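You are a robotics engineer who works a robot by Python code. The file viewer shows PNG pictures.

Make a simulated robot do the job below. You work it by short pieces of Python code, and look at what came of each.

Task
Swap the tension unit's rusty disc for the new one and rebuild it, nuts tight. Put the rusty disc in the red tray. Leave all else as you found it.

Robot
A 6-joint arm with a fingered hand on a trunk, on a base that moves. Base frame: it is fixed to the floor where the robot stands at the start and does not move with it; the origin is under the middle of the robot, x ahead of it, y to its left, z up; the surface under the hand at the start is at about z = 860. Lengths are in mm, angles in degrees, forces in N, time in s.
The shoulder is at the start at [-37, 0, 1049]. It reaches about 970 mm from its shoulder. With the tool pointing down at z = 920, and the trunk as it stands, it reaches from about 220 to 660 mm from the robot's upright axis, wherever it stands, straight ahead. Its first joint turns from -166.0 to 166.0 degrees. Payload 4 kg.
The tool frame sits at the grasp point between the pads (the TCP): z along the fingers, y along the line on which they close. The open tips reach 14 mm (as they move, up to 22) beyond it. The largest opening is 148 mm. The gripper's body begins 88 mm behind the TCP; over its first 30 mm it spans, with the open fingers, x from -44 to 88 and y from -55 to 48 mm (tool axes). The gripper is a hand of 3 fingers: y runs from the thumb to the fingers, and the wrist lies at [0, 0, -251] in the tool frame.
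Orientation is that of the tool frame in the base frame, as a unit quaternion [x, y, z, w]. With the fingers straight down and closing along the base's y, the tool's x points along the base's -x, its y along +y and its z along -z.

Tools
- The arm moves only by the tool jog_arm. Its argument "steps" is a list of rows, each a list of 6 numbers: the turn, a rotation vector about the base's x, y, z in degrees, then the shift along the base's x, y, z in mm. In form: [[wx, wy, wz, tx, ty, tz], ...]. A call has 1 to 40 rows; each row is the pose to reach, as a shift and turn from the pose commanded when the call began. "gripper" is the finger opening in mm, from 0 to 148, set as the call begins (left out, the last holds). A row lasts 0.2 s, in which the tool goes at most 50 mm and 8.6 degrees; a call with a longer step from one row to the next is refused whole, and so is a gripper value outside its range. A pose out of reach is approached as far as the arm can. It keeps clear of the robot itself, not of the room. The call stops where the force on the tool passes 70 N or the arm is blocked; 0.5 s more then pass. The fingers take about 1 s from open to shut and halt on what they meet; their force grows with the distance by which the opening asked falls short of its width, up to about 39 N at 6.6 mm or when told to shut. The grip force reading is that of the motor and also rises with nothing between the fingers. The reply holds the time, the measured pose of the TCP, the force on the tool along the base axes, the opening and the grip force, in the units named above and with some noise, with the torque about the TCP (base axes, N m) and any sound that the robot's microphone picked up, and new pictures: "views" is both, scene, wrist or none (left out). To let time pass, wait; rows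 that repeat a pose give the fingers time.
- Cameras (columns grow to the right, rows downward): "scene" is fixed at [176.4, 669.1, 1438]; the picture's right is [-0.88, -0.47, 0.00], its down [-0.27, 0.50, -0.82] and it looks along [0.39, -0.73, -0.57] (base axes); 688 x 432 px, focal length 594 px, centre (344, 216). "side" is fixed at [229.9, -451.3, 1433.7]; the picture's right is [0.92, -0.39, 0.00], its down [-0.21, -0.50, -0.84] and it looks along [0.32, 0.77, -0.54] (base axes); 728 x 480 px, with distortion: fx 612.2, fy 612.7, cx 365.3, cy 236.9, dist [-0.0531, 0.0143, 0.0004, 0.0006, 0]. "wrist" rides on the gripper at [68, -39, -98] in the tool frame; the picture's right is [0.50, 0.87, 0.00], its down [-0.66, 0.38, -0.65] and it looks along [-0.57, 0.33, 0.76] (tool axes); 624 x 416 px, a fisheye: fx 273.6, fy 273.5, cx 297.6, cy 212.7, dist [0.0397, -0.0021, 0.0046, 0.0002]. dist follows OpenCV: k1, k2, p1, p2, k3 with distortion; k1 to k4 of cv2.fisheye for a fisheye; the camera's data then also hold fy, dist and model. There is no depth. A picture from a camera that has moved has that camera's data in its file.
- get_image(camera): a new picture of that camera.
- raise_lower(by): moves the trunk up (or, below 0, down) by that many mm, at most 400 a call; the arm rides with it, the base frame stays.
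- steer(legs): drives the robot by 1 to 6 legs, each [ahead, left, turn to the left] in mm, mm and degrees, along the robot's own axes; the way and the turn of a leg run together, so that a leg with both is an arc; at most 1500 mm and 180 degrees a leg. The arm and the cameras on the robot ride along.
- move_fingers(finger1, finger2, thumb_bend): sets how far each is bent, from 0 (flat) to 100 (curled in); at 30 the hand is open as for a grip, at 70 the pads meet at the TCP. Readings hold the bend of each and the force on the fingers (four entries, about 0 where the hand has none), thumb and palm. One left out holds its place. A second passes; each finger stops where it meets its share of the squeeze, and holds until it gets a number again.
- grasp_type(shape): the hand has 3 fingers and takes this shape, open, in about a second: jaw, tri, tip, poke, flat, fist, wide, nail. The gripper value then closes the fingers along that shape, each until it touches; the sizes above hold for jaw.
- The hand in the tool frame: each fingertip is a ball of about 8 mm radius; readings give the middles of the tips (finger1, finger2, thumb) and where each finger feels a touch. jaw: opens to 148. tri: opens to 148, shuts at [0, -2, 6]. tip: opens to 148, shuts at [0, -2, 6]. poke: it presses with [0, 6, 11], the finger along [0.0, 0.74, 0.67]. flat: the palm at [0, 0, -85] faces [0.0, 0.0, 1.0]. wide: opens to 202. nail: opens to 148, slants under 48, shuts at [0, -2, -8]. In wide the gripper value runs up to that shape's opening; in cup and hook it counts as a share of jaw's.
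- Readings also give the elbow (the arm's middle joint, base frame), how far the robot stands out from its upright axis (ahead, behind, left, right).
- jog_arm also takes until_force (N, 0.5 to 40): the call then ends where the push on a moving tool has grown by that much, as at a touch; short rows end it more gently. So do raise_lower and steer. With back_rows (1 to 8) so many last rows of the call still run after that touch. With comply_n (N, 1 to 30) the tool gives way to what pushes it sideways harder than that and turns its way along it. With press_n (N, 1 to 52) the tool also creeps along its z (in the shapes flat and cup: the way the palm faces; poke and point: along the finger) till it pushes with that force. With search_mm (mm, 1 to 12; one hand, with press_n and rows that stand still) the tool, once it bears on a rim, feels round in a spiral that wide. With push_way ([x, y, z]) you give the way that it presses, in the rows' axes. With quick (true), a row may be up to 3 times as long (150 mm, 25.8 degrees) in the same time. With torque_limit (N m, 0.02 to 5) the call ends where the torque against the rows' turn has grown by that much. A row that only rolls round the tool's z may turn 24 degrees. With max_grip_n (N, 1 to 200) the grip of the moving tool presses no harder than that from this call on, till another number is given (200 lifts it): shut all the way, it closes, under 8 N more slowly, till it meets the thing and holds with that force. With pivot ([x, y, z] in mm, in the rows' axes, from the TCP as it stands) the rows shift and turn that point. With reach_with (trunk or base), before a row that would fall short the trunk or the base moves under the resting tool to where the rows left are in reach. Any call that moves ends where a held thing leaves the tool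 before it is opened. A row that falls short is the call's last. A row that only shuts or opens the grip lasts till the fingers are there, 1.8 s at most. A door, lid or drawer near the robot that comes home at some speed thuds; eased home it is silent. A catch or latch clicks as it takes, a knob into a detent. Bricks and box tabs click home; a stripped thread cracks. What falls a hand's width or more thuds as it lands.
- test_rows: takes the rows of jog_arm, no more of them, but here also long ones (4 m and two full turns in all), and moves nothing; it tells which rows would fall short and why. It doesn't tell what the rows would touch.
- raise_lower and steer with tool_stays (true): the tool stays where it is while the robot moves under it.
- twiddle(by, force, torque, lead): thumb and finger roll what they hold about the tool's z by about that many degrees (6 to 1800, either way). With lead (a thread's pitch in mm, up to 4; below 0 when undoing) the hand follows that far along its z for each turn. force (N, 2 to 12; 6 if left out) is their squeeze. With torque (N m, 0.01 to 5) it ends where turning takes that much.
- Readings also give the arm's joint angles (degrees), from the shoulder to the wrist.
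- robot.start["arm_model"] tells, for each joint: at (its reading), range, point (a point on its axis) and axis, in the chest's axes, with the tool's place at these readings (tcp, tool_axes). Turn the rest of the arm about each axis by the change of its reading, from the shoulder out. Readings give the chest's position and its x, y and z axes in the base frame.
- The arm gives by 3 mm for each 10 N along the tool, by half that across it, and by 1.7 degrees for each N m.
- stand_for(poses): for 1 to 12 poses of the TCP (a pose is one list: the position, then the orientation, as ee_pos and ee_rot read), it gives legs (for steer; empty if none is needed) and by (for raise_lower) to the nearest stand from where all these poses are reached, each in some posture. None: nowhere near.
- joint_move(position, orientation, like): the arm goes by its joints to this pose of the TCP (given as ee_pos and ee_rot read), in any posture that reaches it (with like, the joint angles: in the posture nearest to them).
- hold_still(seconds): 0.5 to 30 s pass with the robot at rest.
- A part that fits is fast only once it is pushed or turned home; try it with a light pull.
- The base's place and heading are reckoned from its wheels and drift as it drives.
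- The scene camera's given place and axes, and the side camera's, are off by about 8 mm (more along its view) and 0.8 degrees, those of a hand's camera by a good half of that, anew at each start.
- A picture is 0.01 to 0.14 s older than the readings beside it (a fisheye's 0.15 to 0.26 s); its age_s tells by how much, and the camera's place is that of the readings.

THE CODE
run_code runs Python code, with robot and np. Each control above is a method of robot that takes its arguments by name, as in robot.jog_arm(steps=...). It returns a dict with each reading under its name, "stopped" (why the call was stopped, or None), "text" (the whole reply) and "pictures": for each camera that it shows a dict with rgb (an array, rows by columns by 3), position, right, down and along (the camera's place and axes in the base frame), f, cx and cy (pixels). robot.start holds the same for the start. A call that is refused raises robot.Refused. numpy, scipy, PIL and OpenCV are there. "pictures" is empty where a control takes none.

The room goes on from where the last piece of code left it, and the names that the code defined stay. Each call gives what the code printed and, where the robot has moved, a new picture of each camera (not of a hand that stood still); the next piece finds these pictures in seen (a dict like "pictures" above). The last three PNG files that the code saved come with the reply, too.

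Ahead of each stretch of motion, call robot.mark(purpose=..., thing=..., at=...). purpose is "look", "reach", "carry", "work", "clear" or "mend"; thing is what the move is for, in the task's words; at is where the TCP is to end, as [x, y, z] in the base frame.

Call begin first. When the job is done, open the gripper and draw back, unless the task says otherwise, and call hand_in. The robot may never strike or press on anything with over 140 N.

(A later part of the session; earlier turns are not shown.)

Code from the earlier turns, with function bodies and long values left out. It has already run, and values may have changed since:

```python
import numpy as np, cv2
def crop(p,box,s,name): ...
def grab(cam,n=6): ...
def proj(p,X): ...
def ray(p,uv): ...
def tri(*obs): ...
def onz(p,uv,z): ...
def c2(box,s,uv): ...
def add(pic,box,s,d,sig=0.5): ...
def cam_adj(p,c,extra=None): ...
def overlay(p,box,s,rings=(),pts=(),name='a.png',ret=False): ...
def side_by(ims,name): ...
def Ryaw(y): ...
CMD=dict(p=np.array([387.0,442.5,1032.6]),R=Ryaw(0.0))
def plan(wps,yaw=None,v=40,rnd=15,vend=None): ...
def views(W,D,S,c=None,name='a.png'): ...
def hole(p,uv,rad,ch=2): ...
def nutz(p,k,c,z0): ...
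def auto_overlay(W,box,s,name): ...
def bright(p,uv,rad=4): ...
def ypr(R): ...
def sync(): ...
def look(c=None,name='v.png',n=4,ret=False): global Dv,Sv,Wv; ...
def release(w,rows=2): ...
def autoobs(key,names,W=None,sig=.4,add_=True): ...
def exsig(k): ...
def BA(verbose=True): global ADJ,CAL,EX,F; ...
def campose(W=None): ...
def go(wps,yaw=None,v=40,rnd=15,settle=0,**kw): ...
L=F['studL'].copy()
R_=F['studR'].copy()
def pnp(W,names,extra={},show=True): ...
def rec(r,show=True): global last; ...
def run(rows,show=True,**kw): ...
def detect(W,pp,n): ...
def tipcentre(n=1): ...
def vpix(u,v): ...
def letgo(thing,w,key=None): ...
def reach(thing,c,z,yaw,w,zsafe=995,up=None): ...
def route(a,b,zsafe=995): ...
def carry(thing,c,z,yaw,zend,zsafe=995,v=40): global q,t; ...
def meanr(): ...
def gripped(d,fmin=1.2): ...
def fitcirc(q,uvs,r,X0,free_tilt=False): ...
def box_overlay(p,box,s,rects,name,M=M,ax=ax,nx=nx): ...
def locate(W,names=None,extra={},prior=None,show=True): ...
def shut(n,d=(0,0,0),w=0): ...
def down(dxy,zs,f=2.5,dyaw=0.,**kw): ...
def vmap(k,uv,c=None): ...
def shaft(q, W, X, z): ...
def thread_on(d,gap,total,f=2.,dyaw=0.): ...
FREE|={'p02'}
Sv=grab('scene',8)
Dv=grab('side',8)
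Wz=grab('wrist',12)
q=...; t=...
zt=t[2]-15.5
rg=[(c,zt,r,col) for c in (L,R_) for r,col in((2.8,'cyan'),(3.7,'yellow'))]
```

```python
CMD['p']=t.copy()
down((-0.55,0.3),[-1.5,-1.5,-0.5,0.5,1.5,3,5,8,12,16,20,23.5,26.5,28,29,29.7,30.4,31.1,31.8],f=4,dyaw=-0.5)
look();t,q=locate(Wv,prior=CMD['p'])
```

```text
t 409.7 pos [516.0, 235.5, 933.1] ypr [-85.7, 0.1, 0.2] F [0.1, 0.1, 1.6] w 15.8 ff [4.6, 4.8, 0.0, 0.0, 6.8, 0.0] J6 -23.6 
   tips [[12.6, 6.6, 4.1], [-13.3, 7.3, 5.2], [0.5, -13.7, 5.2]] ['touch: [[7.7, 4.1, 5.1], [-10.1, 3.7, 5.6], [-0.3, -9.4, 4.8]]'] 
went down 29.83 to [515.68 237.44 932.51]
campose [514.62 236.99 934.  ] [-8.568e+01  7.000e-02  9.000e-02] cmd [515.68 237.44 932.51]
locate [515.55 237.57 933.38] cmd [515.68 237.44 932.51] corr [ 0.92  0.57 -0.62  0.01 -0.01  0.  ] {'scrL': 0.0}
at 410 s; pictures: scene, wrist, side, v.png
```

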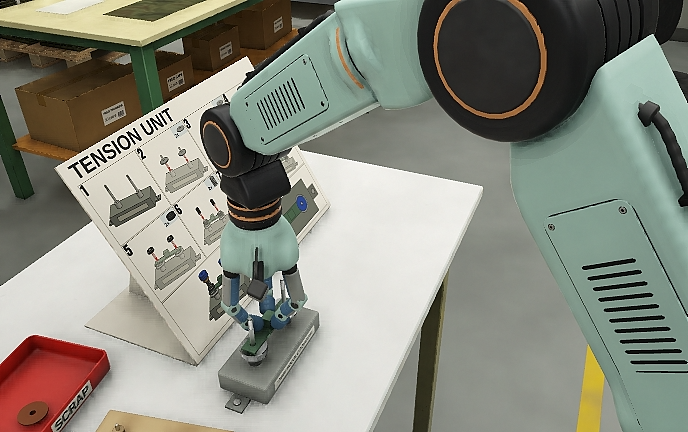

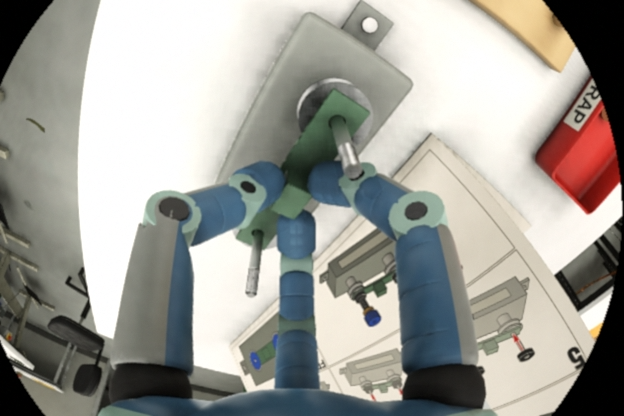

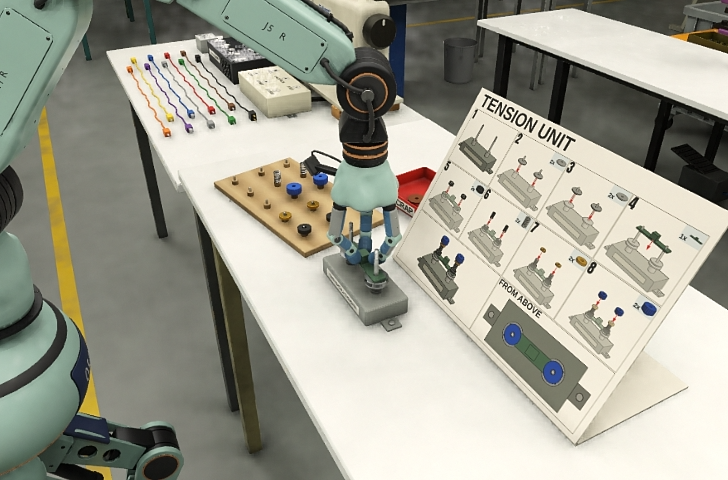

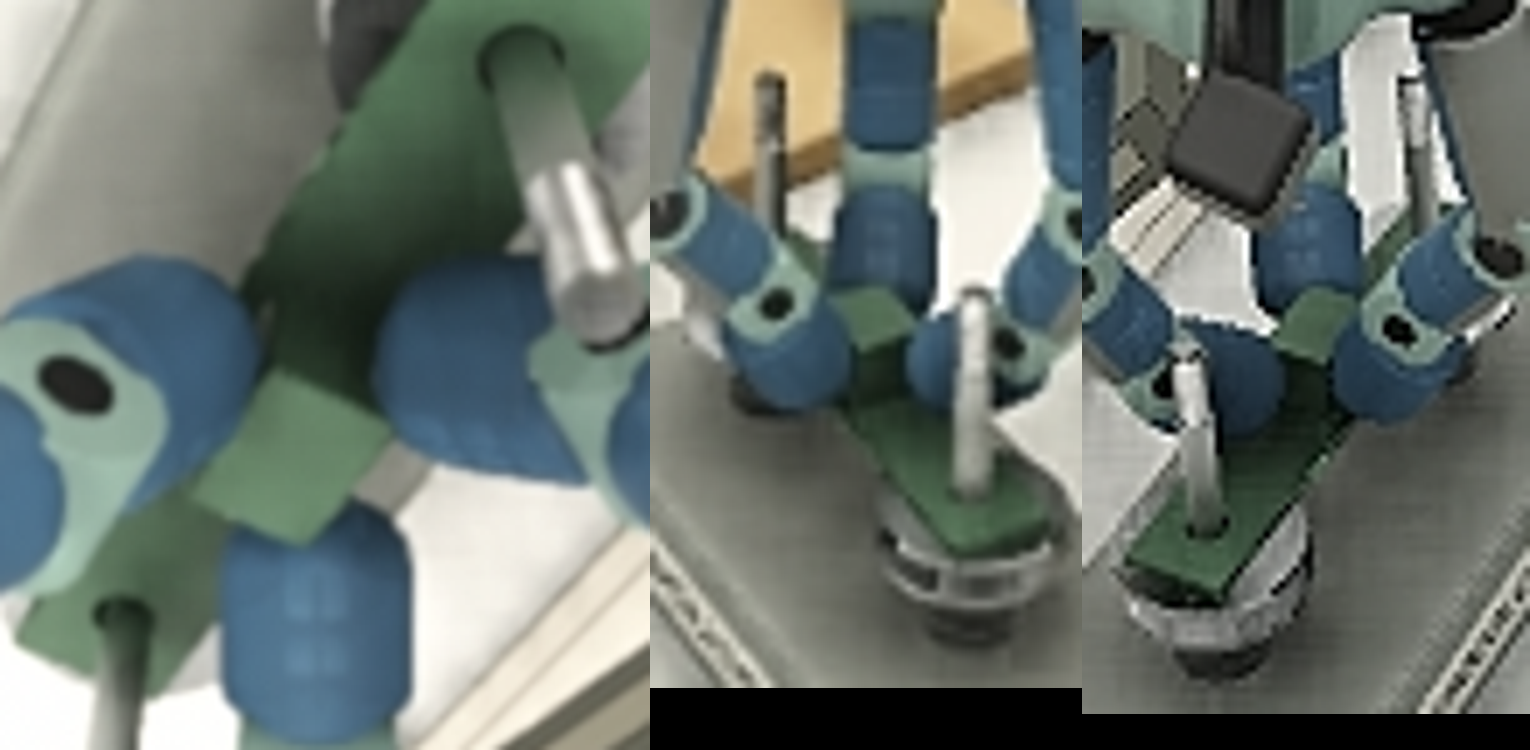

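```python
CMD['p']=t.copy()
letgo('bridge',32)
FREE|={'p20','p21'}
def fetch(thing,key,peg,z,yaw,w,dia,n=5,zsafe=990):
    global t,q
    c=F[peg]
    t,q=reach(thing,c,z,yaw,w,zsafe=zsafe)
    e=np.array([c[0],c[1],z])-t;print('error',e.round(2))
    CMD['p']=t.copy()
    if np.linalg.norm(e)>2.5: return False
    shut(n,e*0.8 if np.linalg.norm(e)>0.9 else (0,0,0))
    ok=gripped(dia);look(name='v0.png');t,q=locate(Wv,prior=CMD['p']);CMD['p']=t.copy()
    return ok
ok=fetch('left cup','cupL','p00',890.0,-55.5,36,24)
```

```text
t 411.2 pos [516.0, 235.5, 932.7] ypr [-85.7, 0.1, 0.2] F [0.1, -0.5, 0.0] w 33.5 ff [0.1, 0.0, 0.0, 0.0, 0.0, 0.1] J6 -23.6 
   tips [[20.9, 12.1, 6.4], [-21.3, 13.1, 5.8], [0.9, -25.0, 6.2]] ['mean force: [0.0, 0.14, 0.99]'] 
locate [515.39 237.39 933.58] cmd [515.55 237.57 933.38] corr [ 0.74  0.41 -0.04  0.   -0.01 -0.  ] {'scrL': 0.0}
t 413.9 pos [474.5, 405.1, 888.9] ypr [-55.4, 0.1, 0.0] F [-0.2, 0.1, -1.0] w 36.3 ff [0.0, 0.1, 0.0, 0.0, 0.0, 0.0] J6 -31.3 
   tips [[22.1, 13.3, 6.1], [-22.8, 13.3, 6.5], [0.4, -25.9, 6.2]] ['mean force: [0.29, 0.02, 0.58]'] 
campose [474.14 405.86 887.93] [-5.538e+01  1.700e-01  2.000e-02] cmd [474.63 406.31 890.  ]
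locate [474.18 405.64 888.37] cmd [474.63 406.31 890.  ] corr [ 0.08 -0.18  0.45  0.02 -0.   -0.06] {'p00': 0.5, 'p01': 0.0, 'p02': 0.2, 'p10': 0.2}
error [0.44 0.68 1.63]
t 415.1 pos [475.2, 403.7, 889.1] ypr [-55.4, 0.1, 0.0] F [-0.2, 0.7, 0.3] w 20.5 ff [4.2, 3.4, 0.0, 0.0, 3.8, 0.0] J6 -31.3 
   tips [[15.2, 8.8, 6.3], [-15.4, 8.2, 5.8], [0.2, -17.1, 6.2]] ['mean force: [-0.1, -0.1, 0.15]', 'touch: [[9.6, 6.4, 5.9], [-10.8, 4.6, 6.4], [0.9, -11.3, 6.1]]'] 
grip dia ~ 23.3 OK
campose [475.   405.42 888.79] [-5.542e+01  7.000e-02 -4.000e-02] cmd [474.54 406.18 889.67]
locate [474.4  406.2  889.24] cmd [474.54 406.18 889.67] corr [-0.52  0.77  0.5   0.04  0.03 -0.05] {'p00': 0.3, 'p01': 0.1, 'p02': 0.2, 'p10': 0.2, 'p11': 0.1}
at 415 s; pictures: scene, wrist, side, v0.png
```

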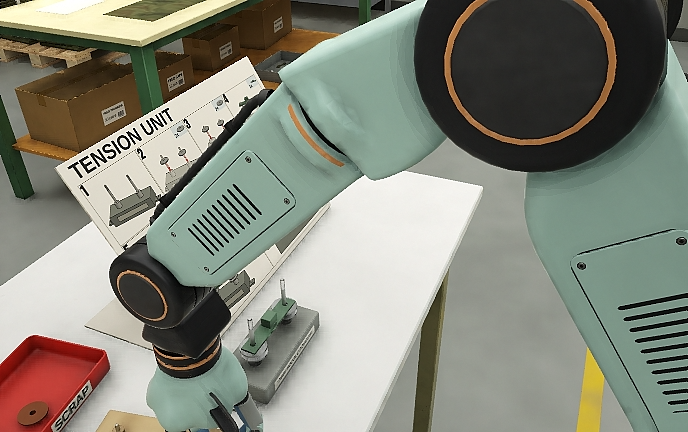

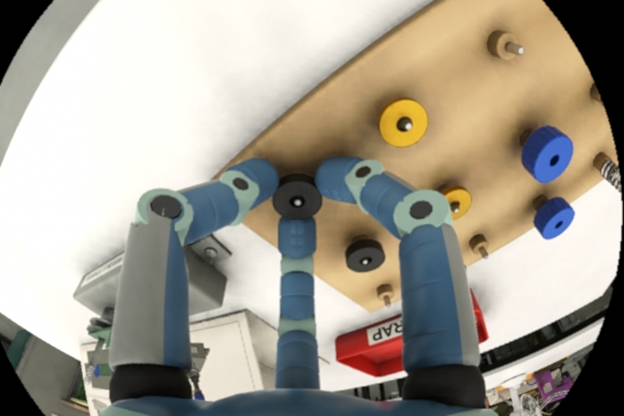

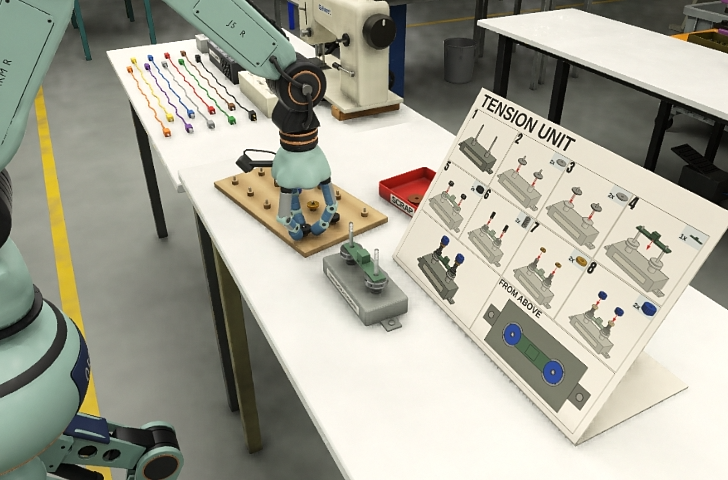

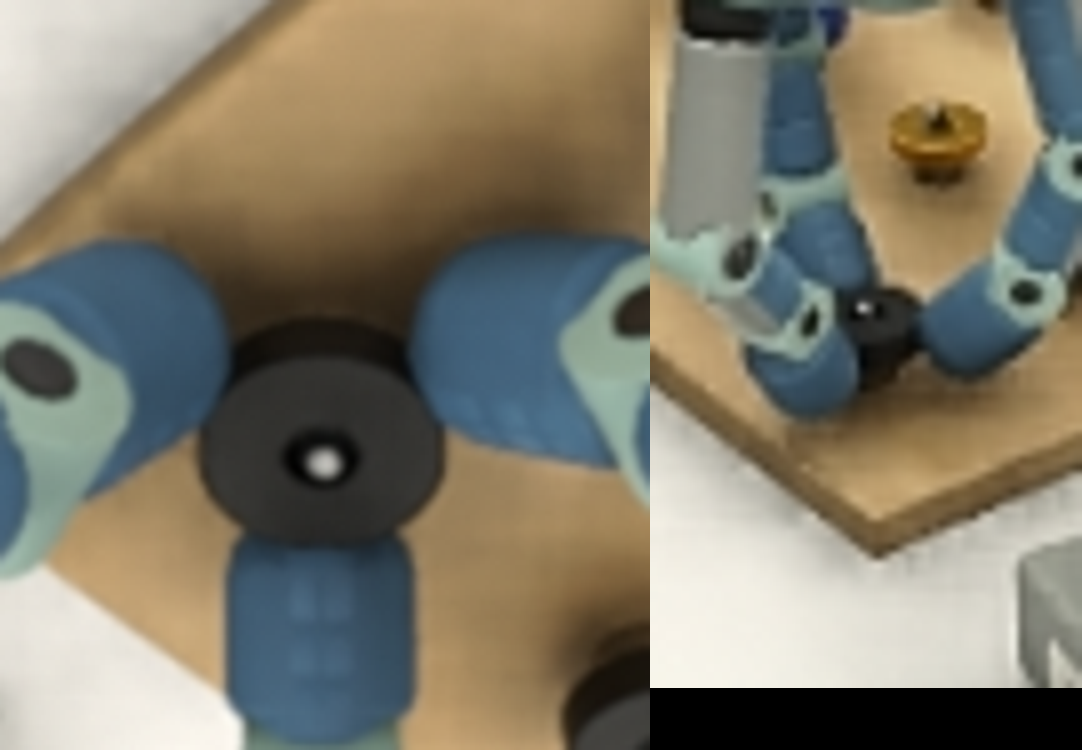

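```python
h=onz(q,vpix(321,457),885.6);o=h-t;print(o,tipcentre());HD=o[2]
carry('left cup',L[:2]-o[:2],975,-55.5,929,zsafe=993,v=36)
overlay(q,(200,30,420,260),5,pts=[F['scrL'],F['studL'],F['studR']],rings=[(L,z,3,'cyan') for z in (918.5,940)],name='a.png')
```

```text
[ 0.4970832  -0.30462142 -3.6369517 ] [0.19106182 0.20568616]
t 417.4 pos [509.7, 276.4, 975.1] ypr [-55.4, 0.1, 0.0] F [0.8, 0.5, 0.0] w 20.8 ff [3.6, 3.0, 0.1, 0.0, 3.7, 0.0] J6 -48.9 
   tips [[14.7, 8.3, 5.9], [-15.4, 8.2, 5.8], [0.2, -17.1, 6.2]] ['mean force: [-0.06, 0.19, -0.57]', 'touch: [[9.8, 5.8, 6.4], [-10.5, 4.7, 5.5], [0.5, -11.7, 5.9]]'] 
campose [509.82 276.03 975.42] [-5.536e+01  2.500e-01  4.000e-02] cmd [509.3  276.41 975.  ]
locate [509.34 276.96 975.38] cmd [509.3  276.41 975.  ] corr [-0.47  0.89 -0.01  0.03  0.01 -0.01] {'p00': 0.0, 'p10': 0.1, 'p11': 0.1, 'p20': 0.2, 'p21': 0.1, 'scrL': 0.1}
at 417 s; pictures: scene, wrist, side, v.png, a.png
```

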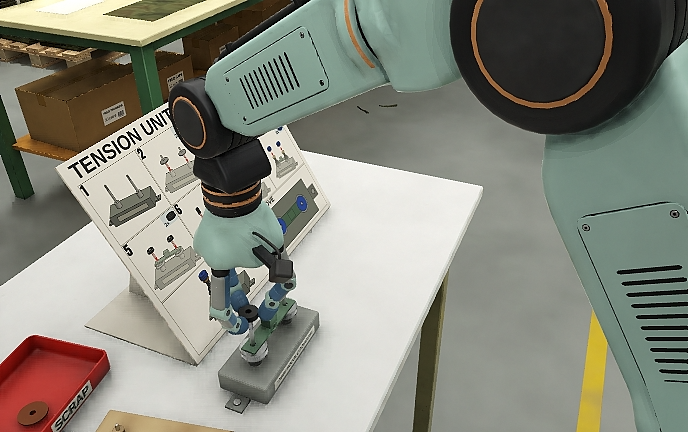

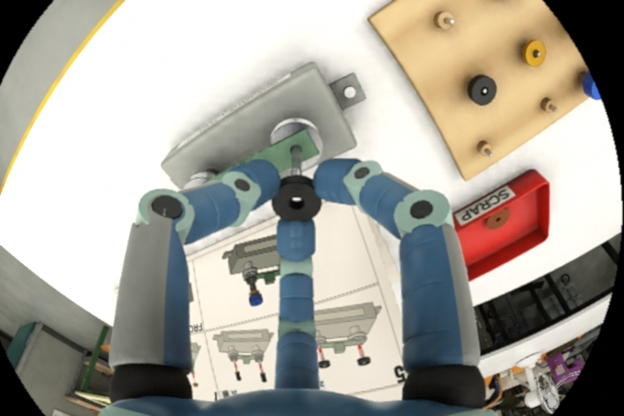

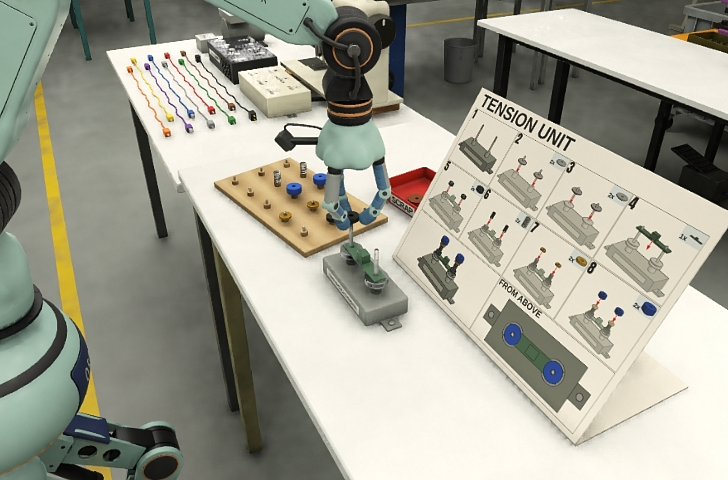

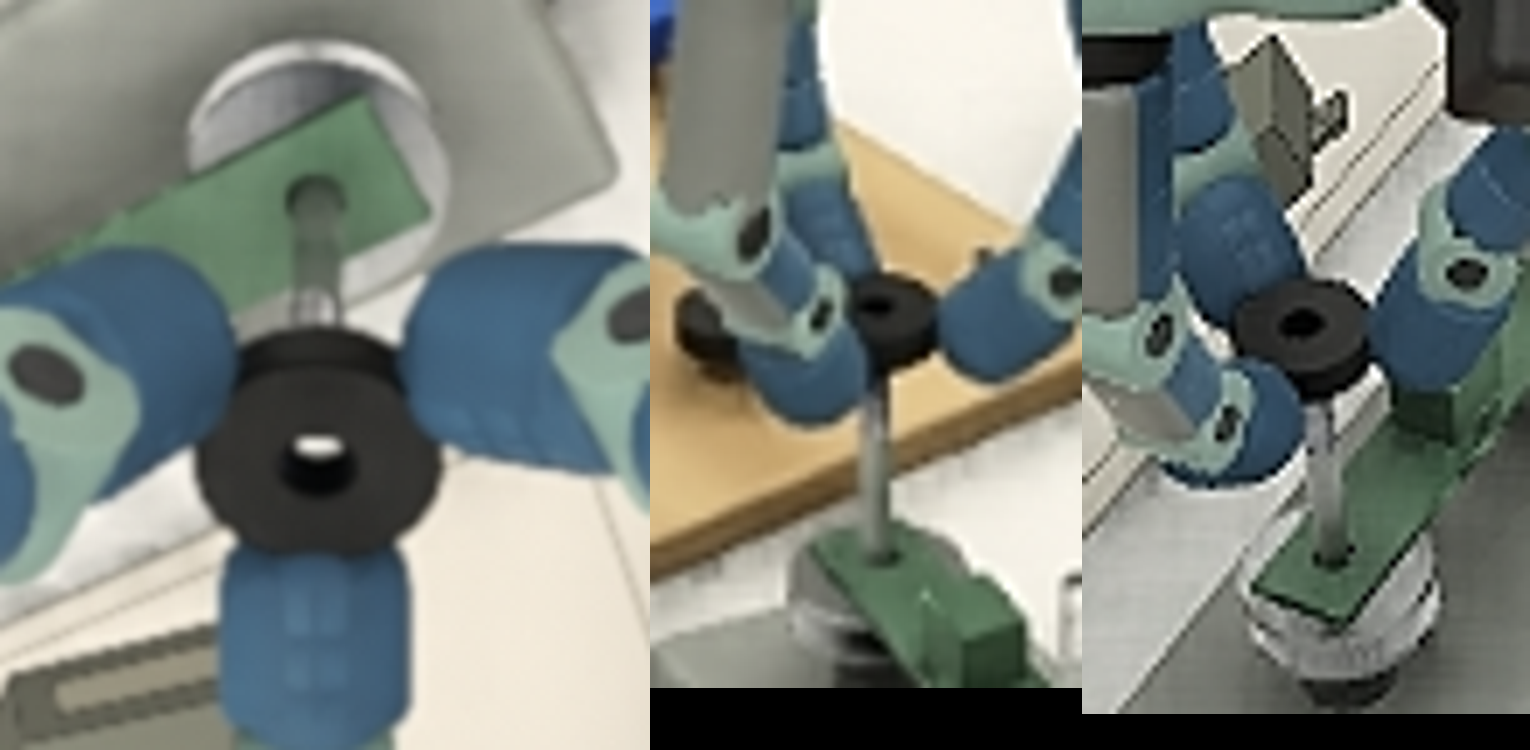

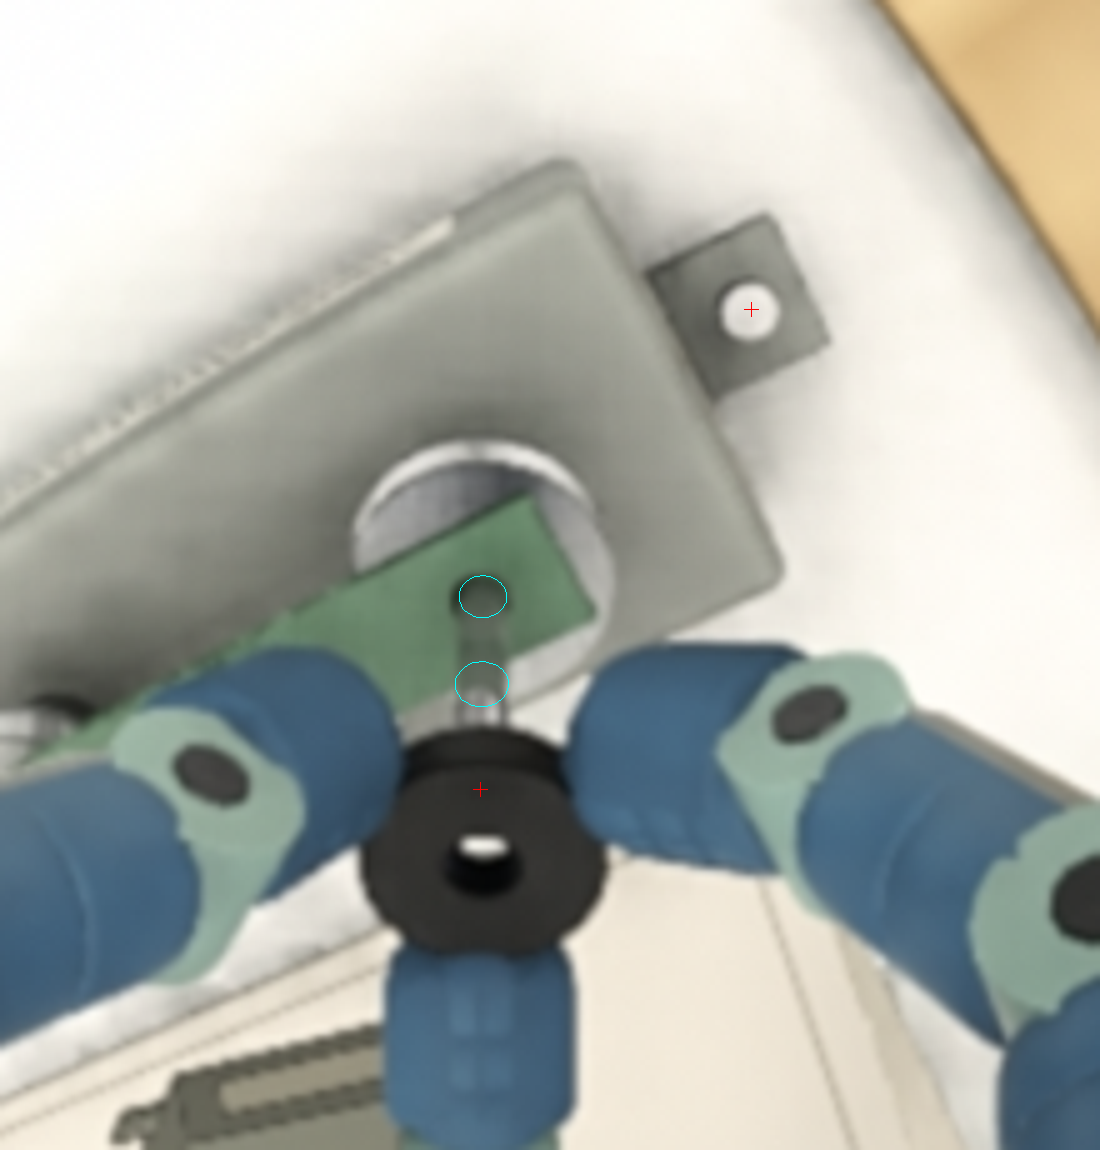

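```python
def holepos(w,d=None,s=None):
    ob=[(q,vmap('W',w))]
    if d: ob.append((cam_adj(Dv,CAL['D']),vmap('D',d)))
    if s: ob.append((cam_adj(Sv,CAL['S']),vmap('S',s)))
    hW=onz(q,vmap('W',w),t[2]+HD);X,e=tri(*ob) if len(ob)>1 else (hW,0)
    print('wrist',hW,'tri',X,e);return hW,X
hW,X=holepos((318,467),(877,304),(1302,324))
d=L[:2]-(hW[:2]+X[:2])/2;print(d)
```

```text
wrist [510.8 275.9 971.7] tri [510.4 276.2 972.6] [0.2, 0.3, 0.1]
[-0.8020053   0.05413193]
at 417 s; pictures: none, as the robot has not moved
```

```python
thread_on((-0.65,0.0),5.5,44.8,f=3)
look();t,q=locate(Wv,prior=CMD['p'])
```

```text
t 422.6 pos [508.4, 274.9, 930.8] ypr [-55.4, 0.1, 0.0] F [0.5, 0.4, 1.1] w 21.2 ff [5.2, 4.0, 0.1, 0.0, 4.8, 0.0] J6 -49.1 
   tips [[15.0, 8.9, 6.1], [-15.4, 8.2, 5.8], [-0.1, -17.0, 5.2]] ['touch: [[10.6, 7.0, 8.1], [-10.4, 5.2, 4.5], [1.0, -12.4, 5.7]]'] STOP: stopped in row 22: the force on the tool changed by as much as was asked; the commanded pose now lies on the r
went down 44.62 to [508.69 276.96 930.76]
campose [508.33 276.46 930.8 ] [-5.542e+01  1.100e-01  4.000e-02] cmd [508.69 276.96 930.76]
locate [508.31 276.3  930.75] cmd [508.69 276.96 930.76] corr [ 0.01 -0.13 -0.04 -0.    0.01 -0.02] {'p00': 0.2, 'p10': 0.0, 'scrL': 0.2}
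at 423 s; pictures: scene, wrist, side, v.png
```

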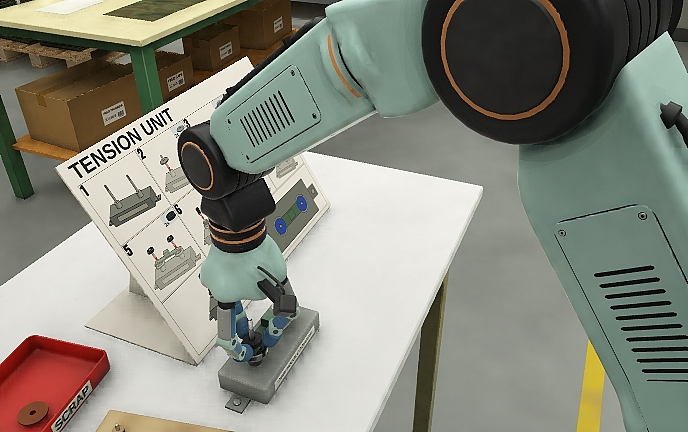

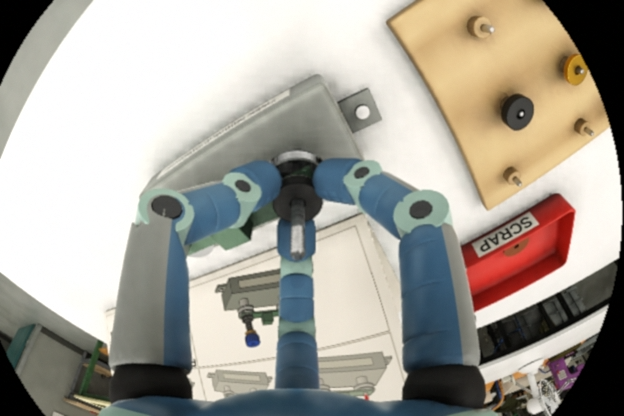

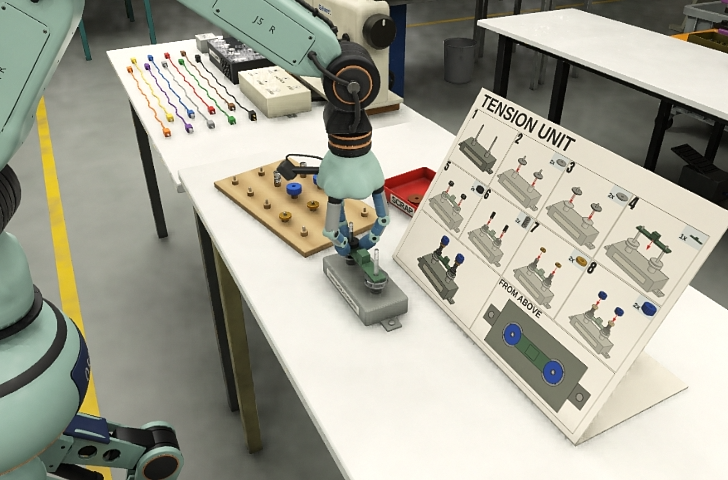

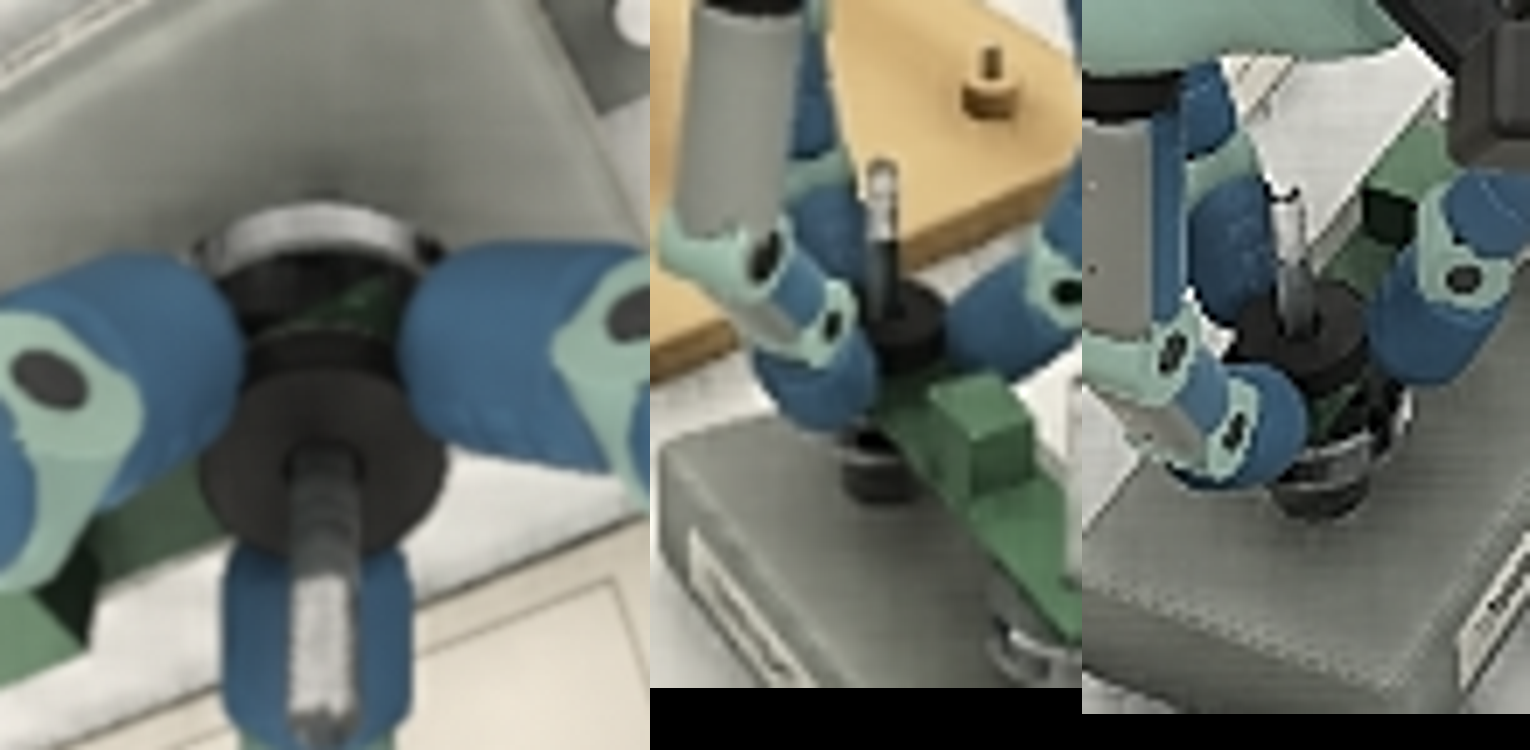

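```python
CMD['p']=t.copy()
letgo('left cup',36);look(name='v1.png')
ok=fetch('right cup','cupR','p10',890.5,4.5,36,24)
```

```text
t 424.1 pos [508.5, 274.9, 930.5] ypr [-55.4, 0.1, 0.0] F [-0.6, -0.1, 0.2] w 35.9 ff [0.1, 0.1, 0.0, 0.0, 0.0, 0.1] J6 -49.1 
   tips [[23.4, 11.0, 4.7], [-22.1, 13.3, 5.6], [-0.2, -26.0, 6.8]] ['mean force: [0.08, 0.13, 0.24]'] 
locate [508.28 276.12 930.59] cmd [508.31 276.3  930.75] corr [-0.12 -0.27  0.09 -0.    0.01 -0.02] {'p00': 0.2, 'p10': 0.1, 'scrL': 0.2}
campose [508.43 276.42 930.51] [-5.542e+01  1.100e-01  2.000e-02] cmd [508.28 276.12 930.59]
t 426.8 pos [533.8, 423.9, 890.7] ypr [4.4, 0.1, -0.0] F [0.3, -0.8, -0.3] w 35.9 ff [0.0, 0.0, 0.0, 0.1, 0.0, 0.0] J6 -89.2 
   tips [[23.4, 11.0, 4.7], [-22.1, 13.3, 5.6], [-0.2, -26.0, 6.8]] ['mean force: [-0.14, -0.17, -0.42]'] 
campose [532.19 423.02 889.97] [ 4.38  0.07 -0.  ] cmd [532.25 423.26 890.5 ]
locate [532.1  422.98 890.82] cmd [532.25 423.26 890.5 ] corr [-0.1   0.12  0.92 -0.1  -0.01  0.02] {'p00': 0.4, 'p01': 0.1, 'p02': 0.2, 'p03': 0.2, 'p10': 0.8, 'p11': 0.2, 'scrL': 0.7}
error [ 0.16  0.27 -0.32]
t 428.3 pos [534.0, 423.8, 890.9] ypr [4.4, 0.1, -0.0] F [0.1, -0.8, -0.4] w 19.8 ff [4.9, 4.3, 0.1, 0.0, 4.8, 0.0] J6 -89.1 
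   tips [[15.4, 9.4, 6.2], [-16.4, 9.0, 5.4], [0.3, -17.7, 5.7]] ['mean force: [-0.04, -0.25, 0.02]', 'touch: [[10.2, 4.9, 6.4], [-10.5, 6.5, 6.0], [-1.3, -11.7, 5.8]]'] 
grip dia ~ 24.9 OK
campose [532.29 422.94 890.1 ] [ 4.31  0.04 -0.  ] cmd [532.1  422.98 890.82]
locate [532.03 423.   890.53] cmd [532.1  422.98 890.82] corr [-0.29  0.29  0.51 -0.13 -0.02  0.  ] {'p00': 0.4, 'p01': 0.1, 'p02': 0.3, 'p03': 0.2, 'p10': 0.8, 'scrL': 0.8}
at 428 s; pictures: scene, wrist, side, v1.png, v0.png
```

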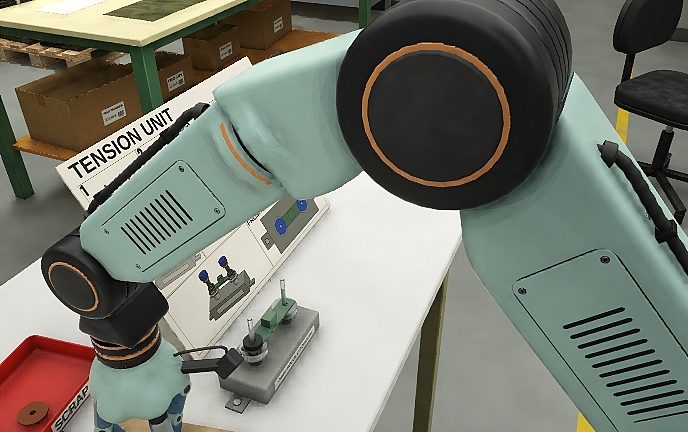

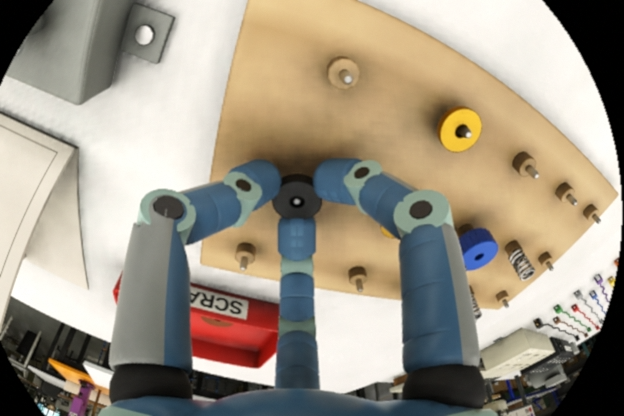

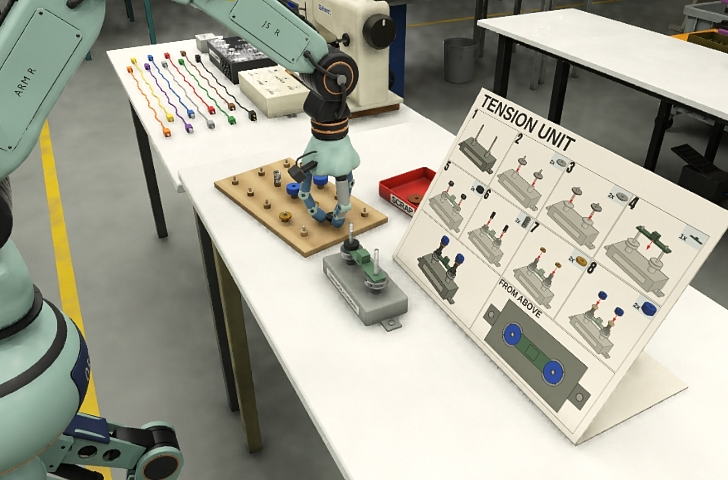

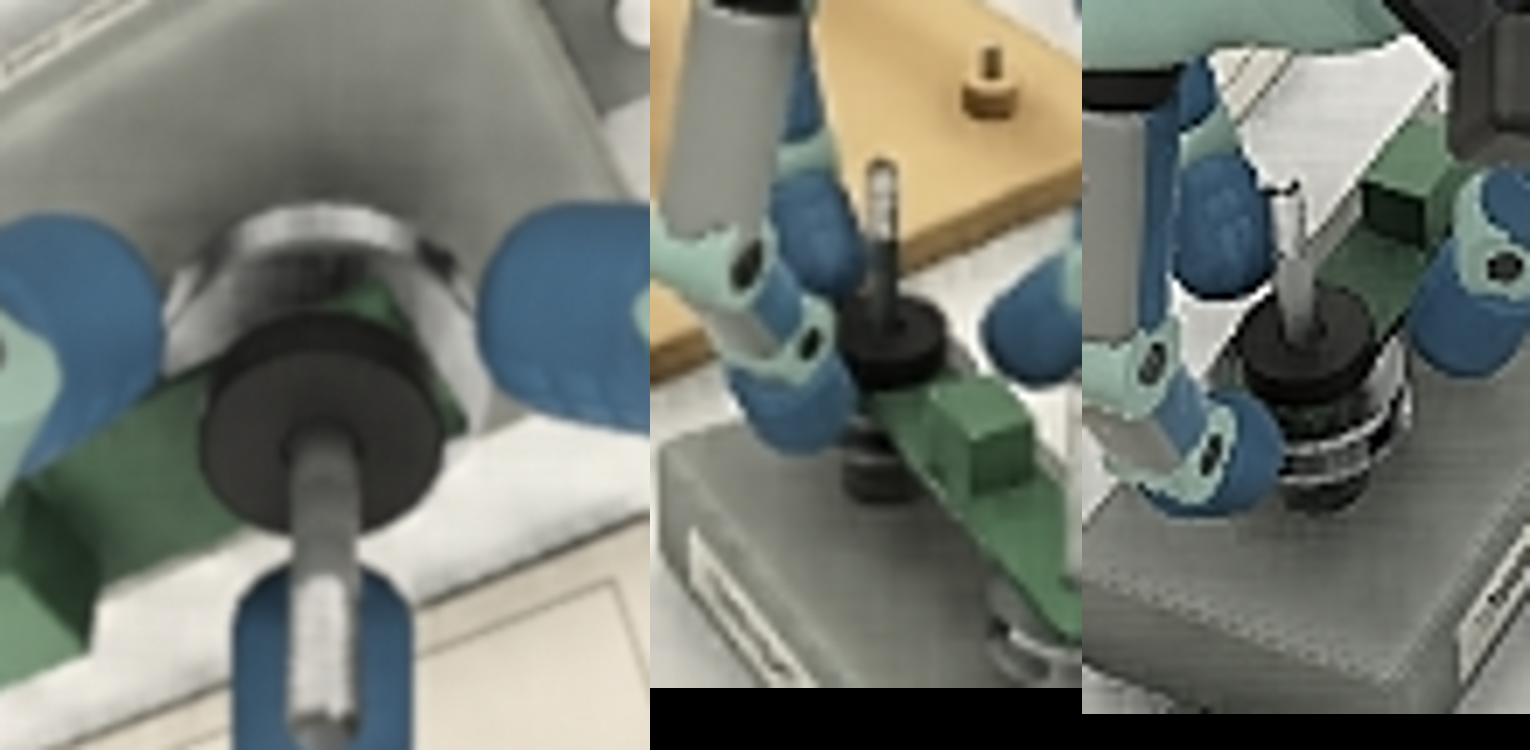

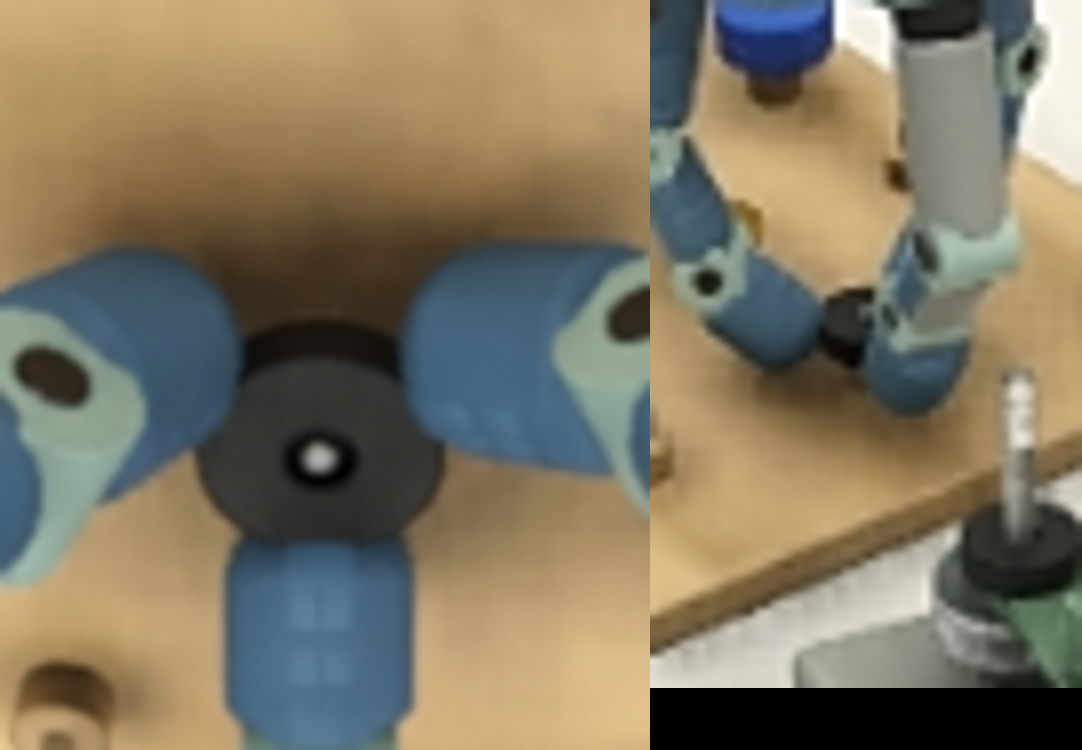

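```python
h=onz(q,vpix(320,459),885.6);o=h-t;HD=o[2];print(h,o)
carry('right cup',R_[:2]-o[:2],975.5,4.5,930,zsafe=993,v=36)
gripped(24)
```

```text
[533.7 424.  885.6] [ 1.67317612  0.99763219 -4.92616487]
t 431.3 pos [514.2, 196.3, 975.8] ypr [4.4, 0.1, 0.1] F [-0.8, -0.1, 0.1] w 19.8 ff [4.7, 4.1, 0.1, 0.0, 4.8, 0.0] J6 -118.0 
   tips [[15.5, 8.0, 5.7], [-14.6, 8.5, 6.2], [0.3, -17.7, 5.7]] ['mean force: [0.08, 0.05, 0.01]', 'touch: [[11.4, 5.6, 5.4], [-10.4, 6.1, 5.5], [-2.1, -12.3, 5.6]]'] 
campose [515.74 196.76 975.65] [ 4.34 -0.   -0.01] cmd [514.36 195.37 975.5 ]
locate [514.83 194.94 975.04] cmd [514.36 195.37 975.5 ] corr [-0.91 -1.75 -0.58 -0.03  0.01 -0.02] {'p00': 0.1, 'scrR': 0.1}
grip dia ~ 23.3 OK
at 431 s; pictures: scene, wrist, side, v.png
```

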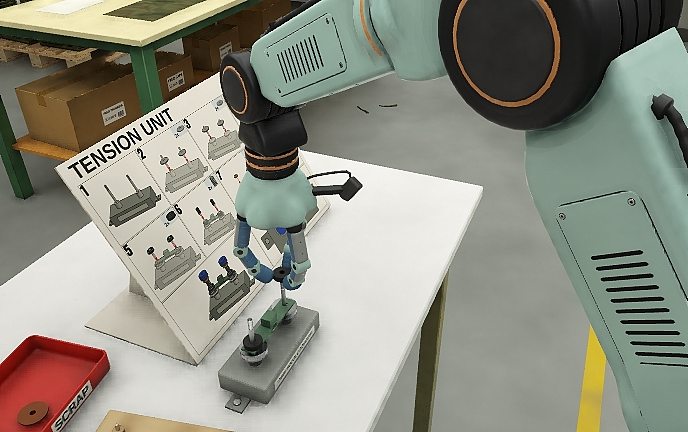

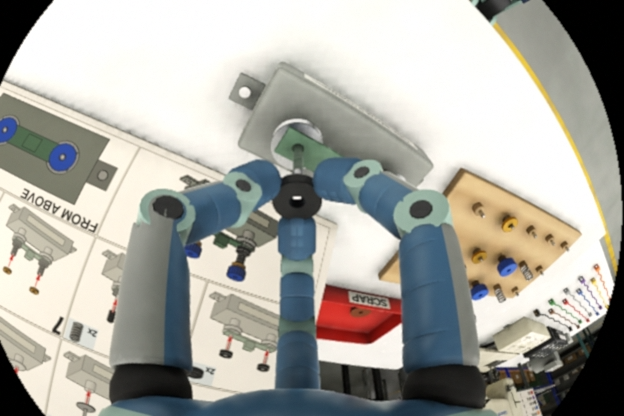

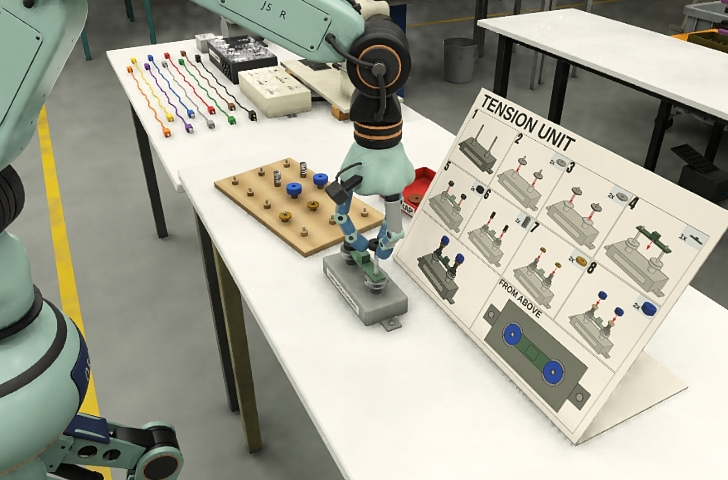

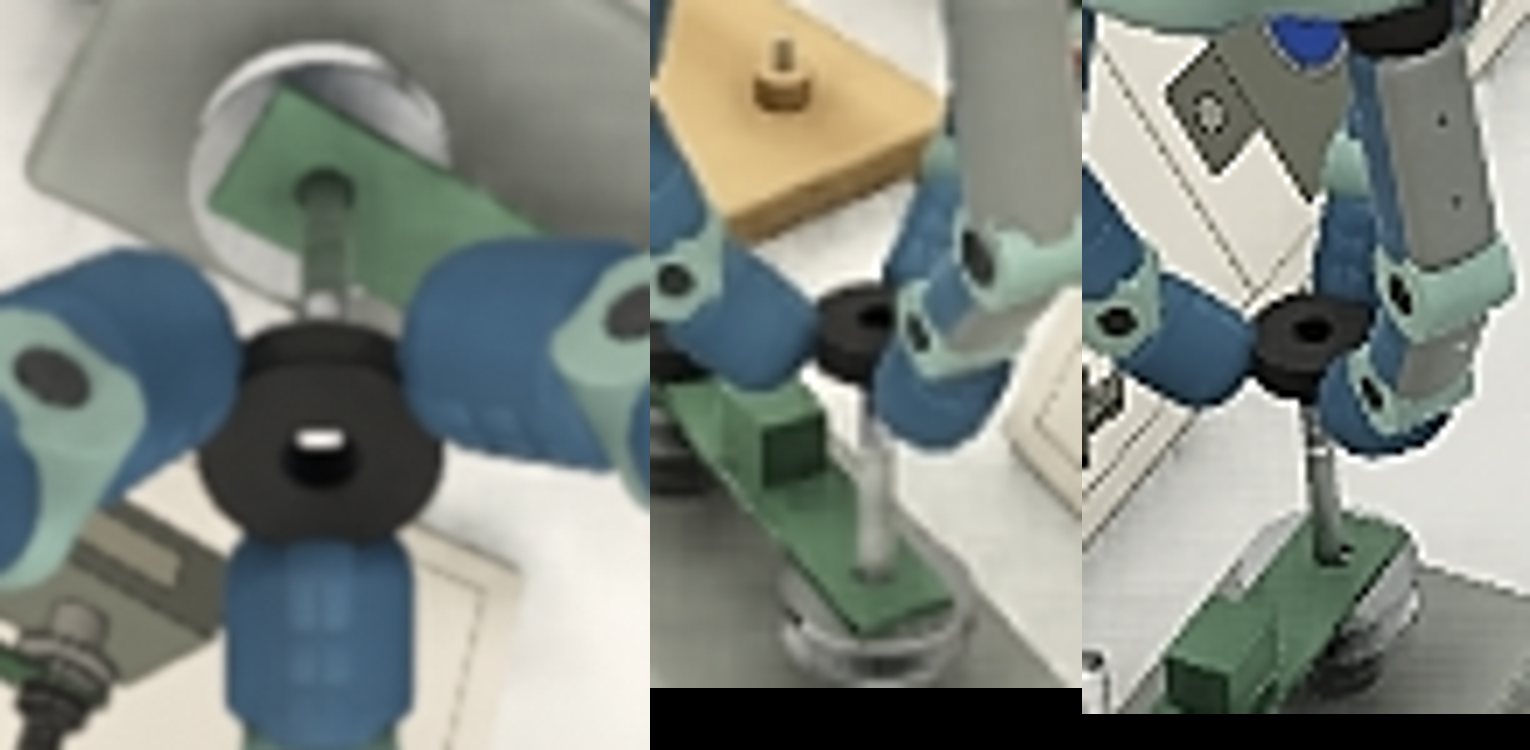

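```python
hW,X=holepos((320,459),(877,319),(1313,329))
print(R_-hW[:2],R_-X[:2])
for k in ['studR']:
    print(F[k], (proj(q,F[k])[0]-[233,110])*5)
```

```text
wrist [516.5 195.9 970.1] tri [515.6 195.4 971.3] [0.1, 0.2, 0.2]
Traceback (most recent call last):
  File "code86", line 2, in <module>
    print(R_-hW[:2],R_-X[:2])
          ~~^~~~~~~
ValueError: operands could not be broadcast together with shapes (3,) (2,)
at 431 s; pictures: none, as the robot has not moved
```

```python
print(R_,L)
print(R_[:2]-hW[:2],R_[:2]-X[:2])
for k in ['studR']:
    print(F[k], (proj(q,F[k])[0]-[233,110])*5)
print((proj(q,[[R_[0],R_[1],z] for z in (918.5,945,960.5,970.1)])-[233,110])*5)
t2,q2=locate(Wv,prior=CMD['p'],extra={(float(R_[0]),float(R_[1]),918.5):vpix(325,189)})
print(onz(q2,vpix(320,459),t2[2]+HD))
```

```text
[516.03548146 196.36972243 960.56471447] [509.7979947  276.10413193 960.53752204]
[-0.46451854  0.46972243] [0.43548146 0.96972243]
[516.03548146 196.36972243 960.56471447] [324.45280739 397.47095965]
[[324.18648608 201.63911986]
 [324.3422611  314.44008606]
 [324.45231401 397.09449075]
 [324.52884643 456.15837898]]
locate [516.08 196.11 975.06] cmd [514.83 194.94 975.04] corr [ 0.39 -0.65 -0.55 -0.07 -0.01  0.1 ] {'p00': 0.9, (516.0354814630728, 196.36972242906995, 918.5): 0.6}
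[517.7 197.1 970.1]
at 431 s; pictures: none, as the robot has not moved
```

```python
from PIL import Image, ImageDraw
def ringim(pic,q,box,s,rings):
    im=Image.fromarray(pic['rgb']).crop(box).resize(((box[2]-box[0])*s,(box[3]-box[1])*s),Image.BICUBIC);d=ImageDraw.Draw(im)
    a=np.linspace(0,2*np.pi,40)
    for (x,y,z,r,col) in rings:
        P=proj(q,np.c_[x+r*np.cos(a),y+r*np.sin(a),z+0*a]);P=(P-box[:2]+.5)*s
        d.line([tuple(p) for p in P],fill=col,width=1)
    return im
rg=[(R_[0],R_[1],918.5,3.5,'red'),(R_[0],R_[1],914.3,18,'red'),(R_[0],R_[1],945,3,'red'),(R_[0],R_[1],960.5,2.3,'red'),(R_[0],R_[1],970.1,12,'yellow'),(R_[0],R_[1],970.1,3.5,'yellow'),(R_[0],R_[1],963.6,12,'yellow')]
a=ringim(Wv,q,(263,112,333,225),8,rg)
qD=cam_adj(Dv,CAL['D']);qS=cam_adj(Sv,CAL['S'])
u,v=proj(qD,[R_[0],R_[1],945])[0].astype(int);b=ringim(Dv,qD,(u-16,v-28,u+16,v+28),15,rg)
u,v=proj(qS,[R_[0],R_[1],945])[0].astype(int);c=ringim(Sv,qS,(u-16,v-28,u+16,v+28),15,rg)
side_by([a,b,c],'o.png')
```

```text
at 431 s; pictures: o.png
```

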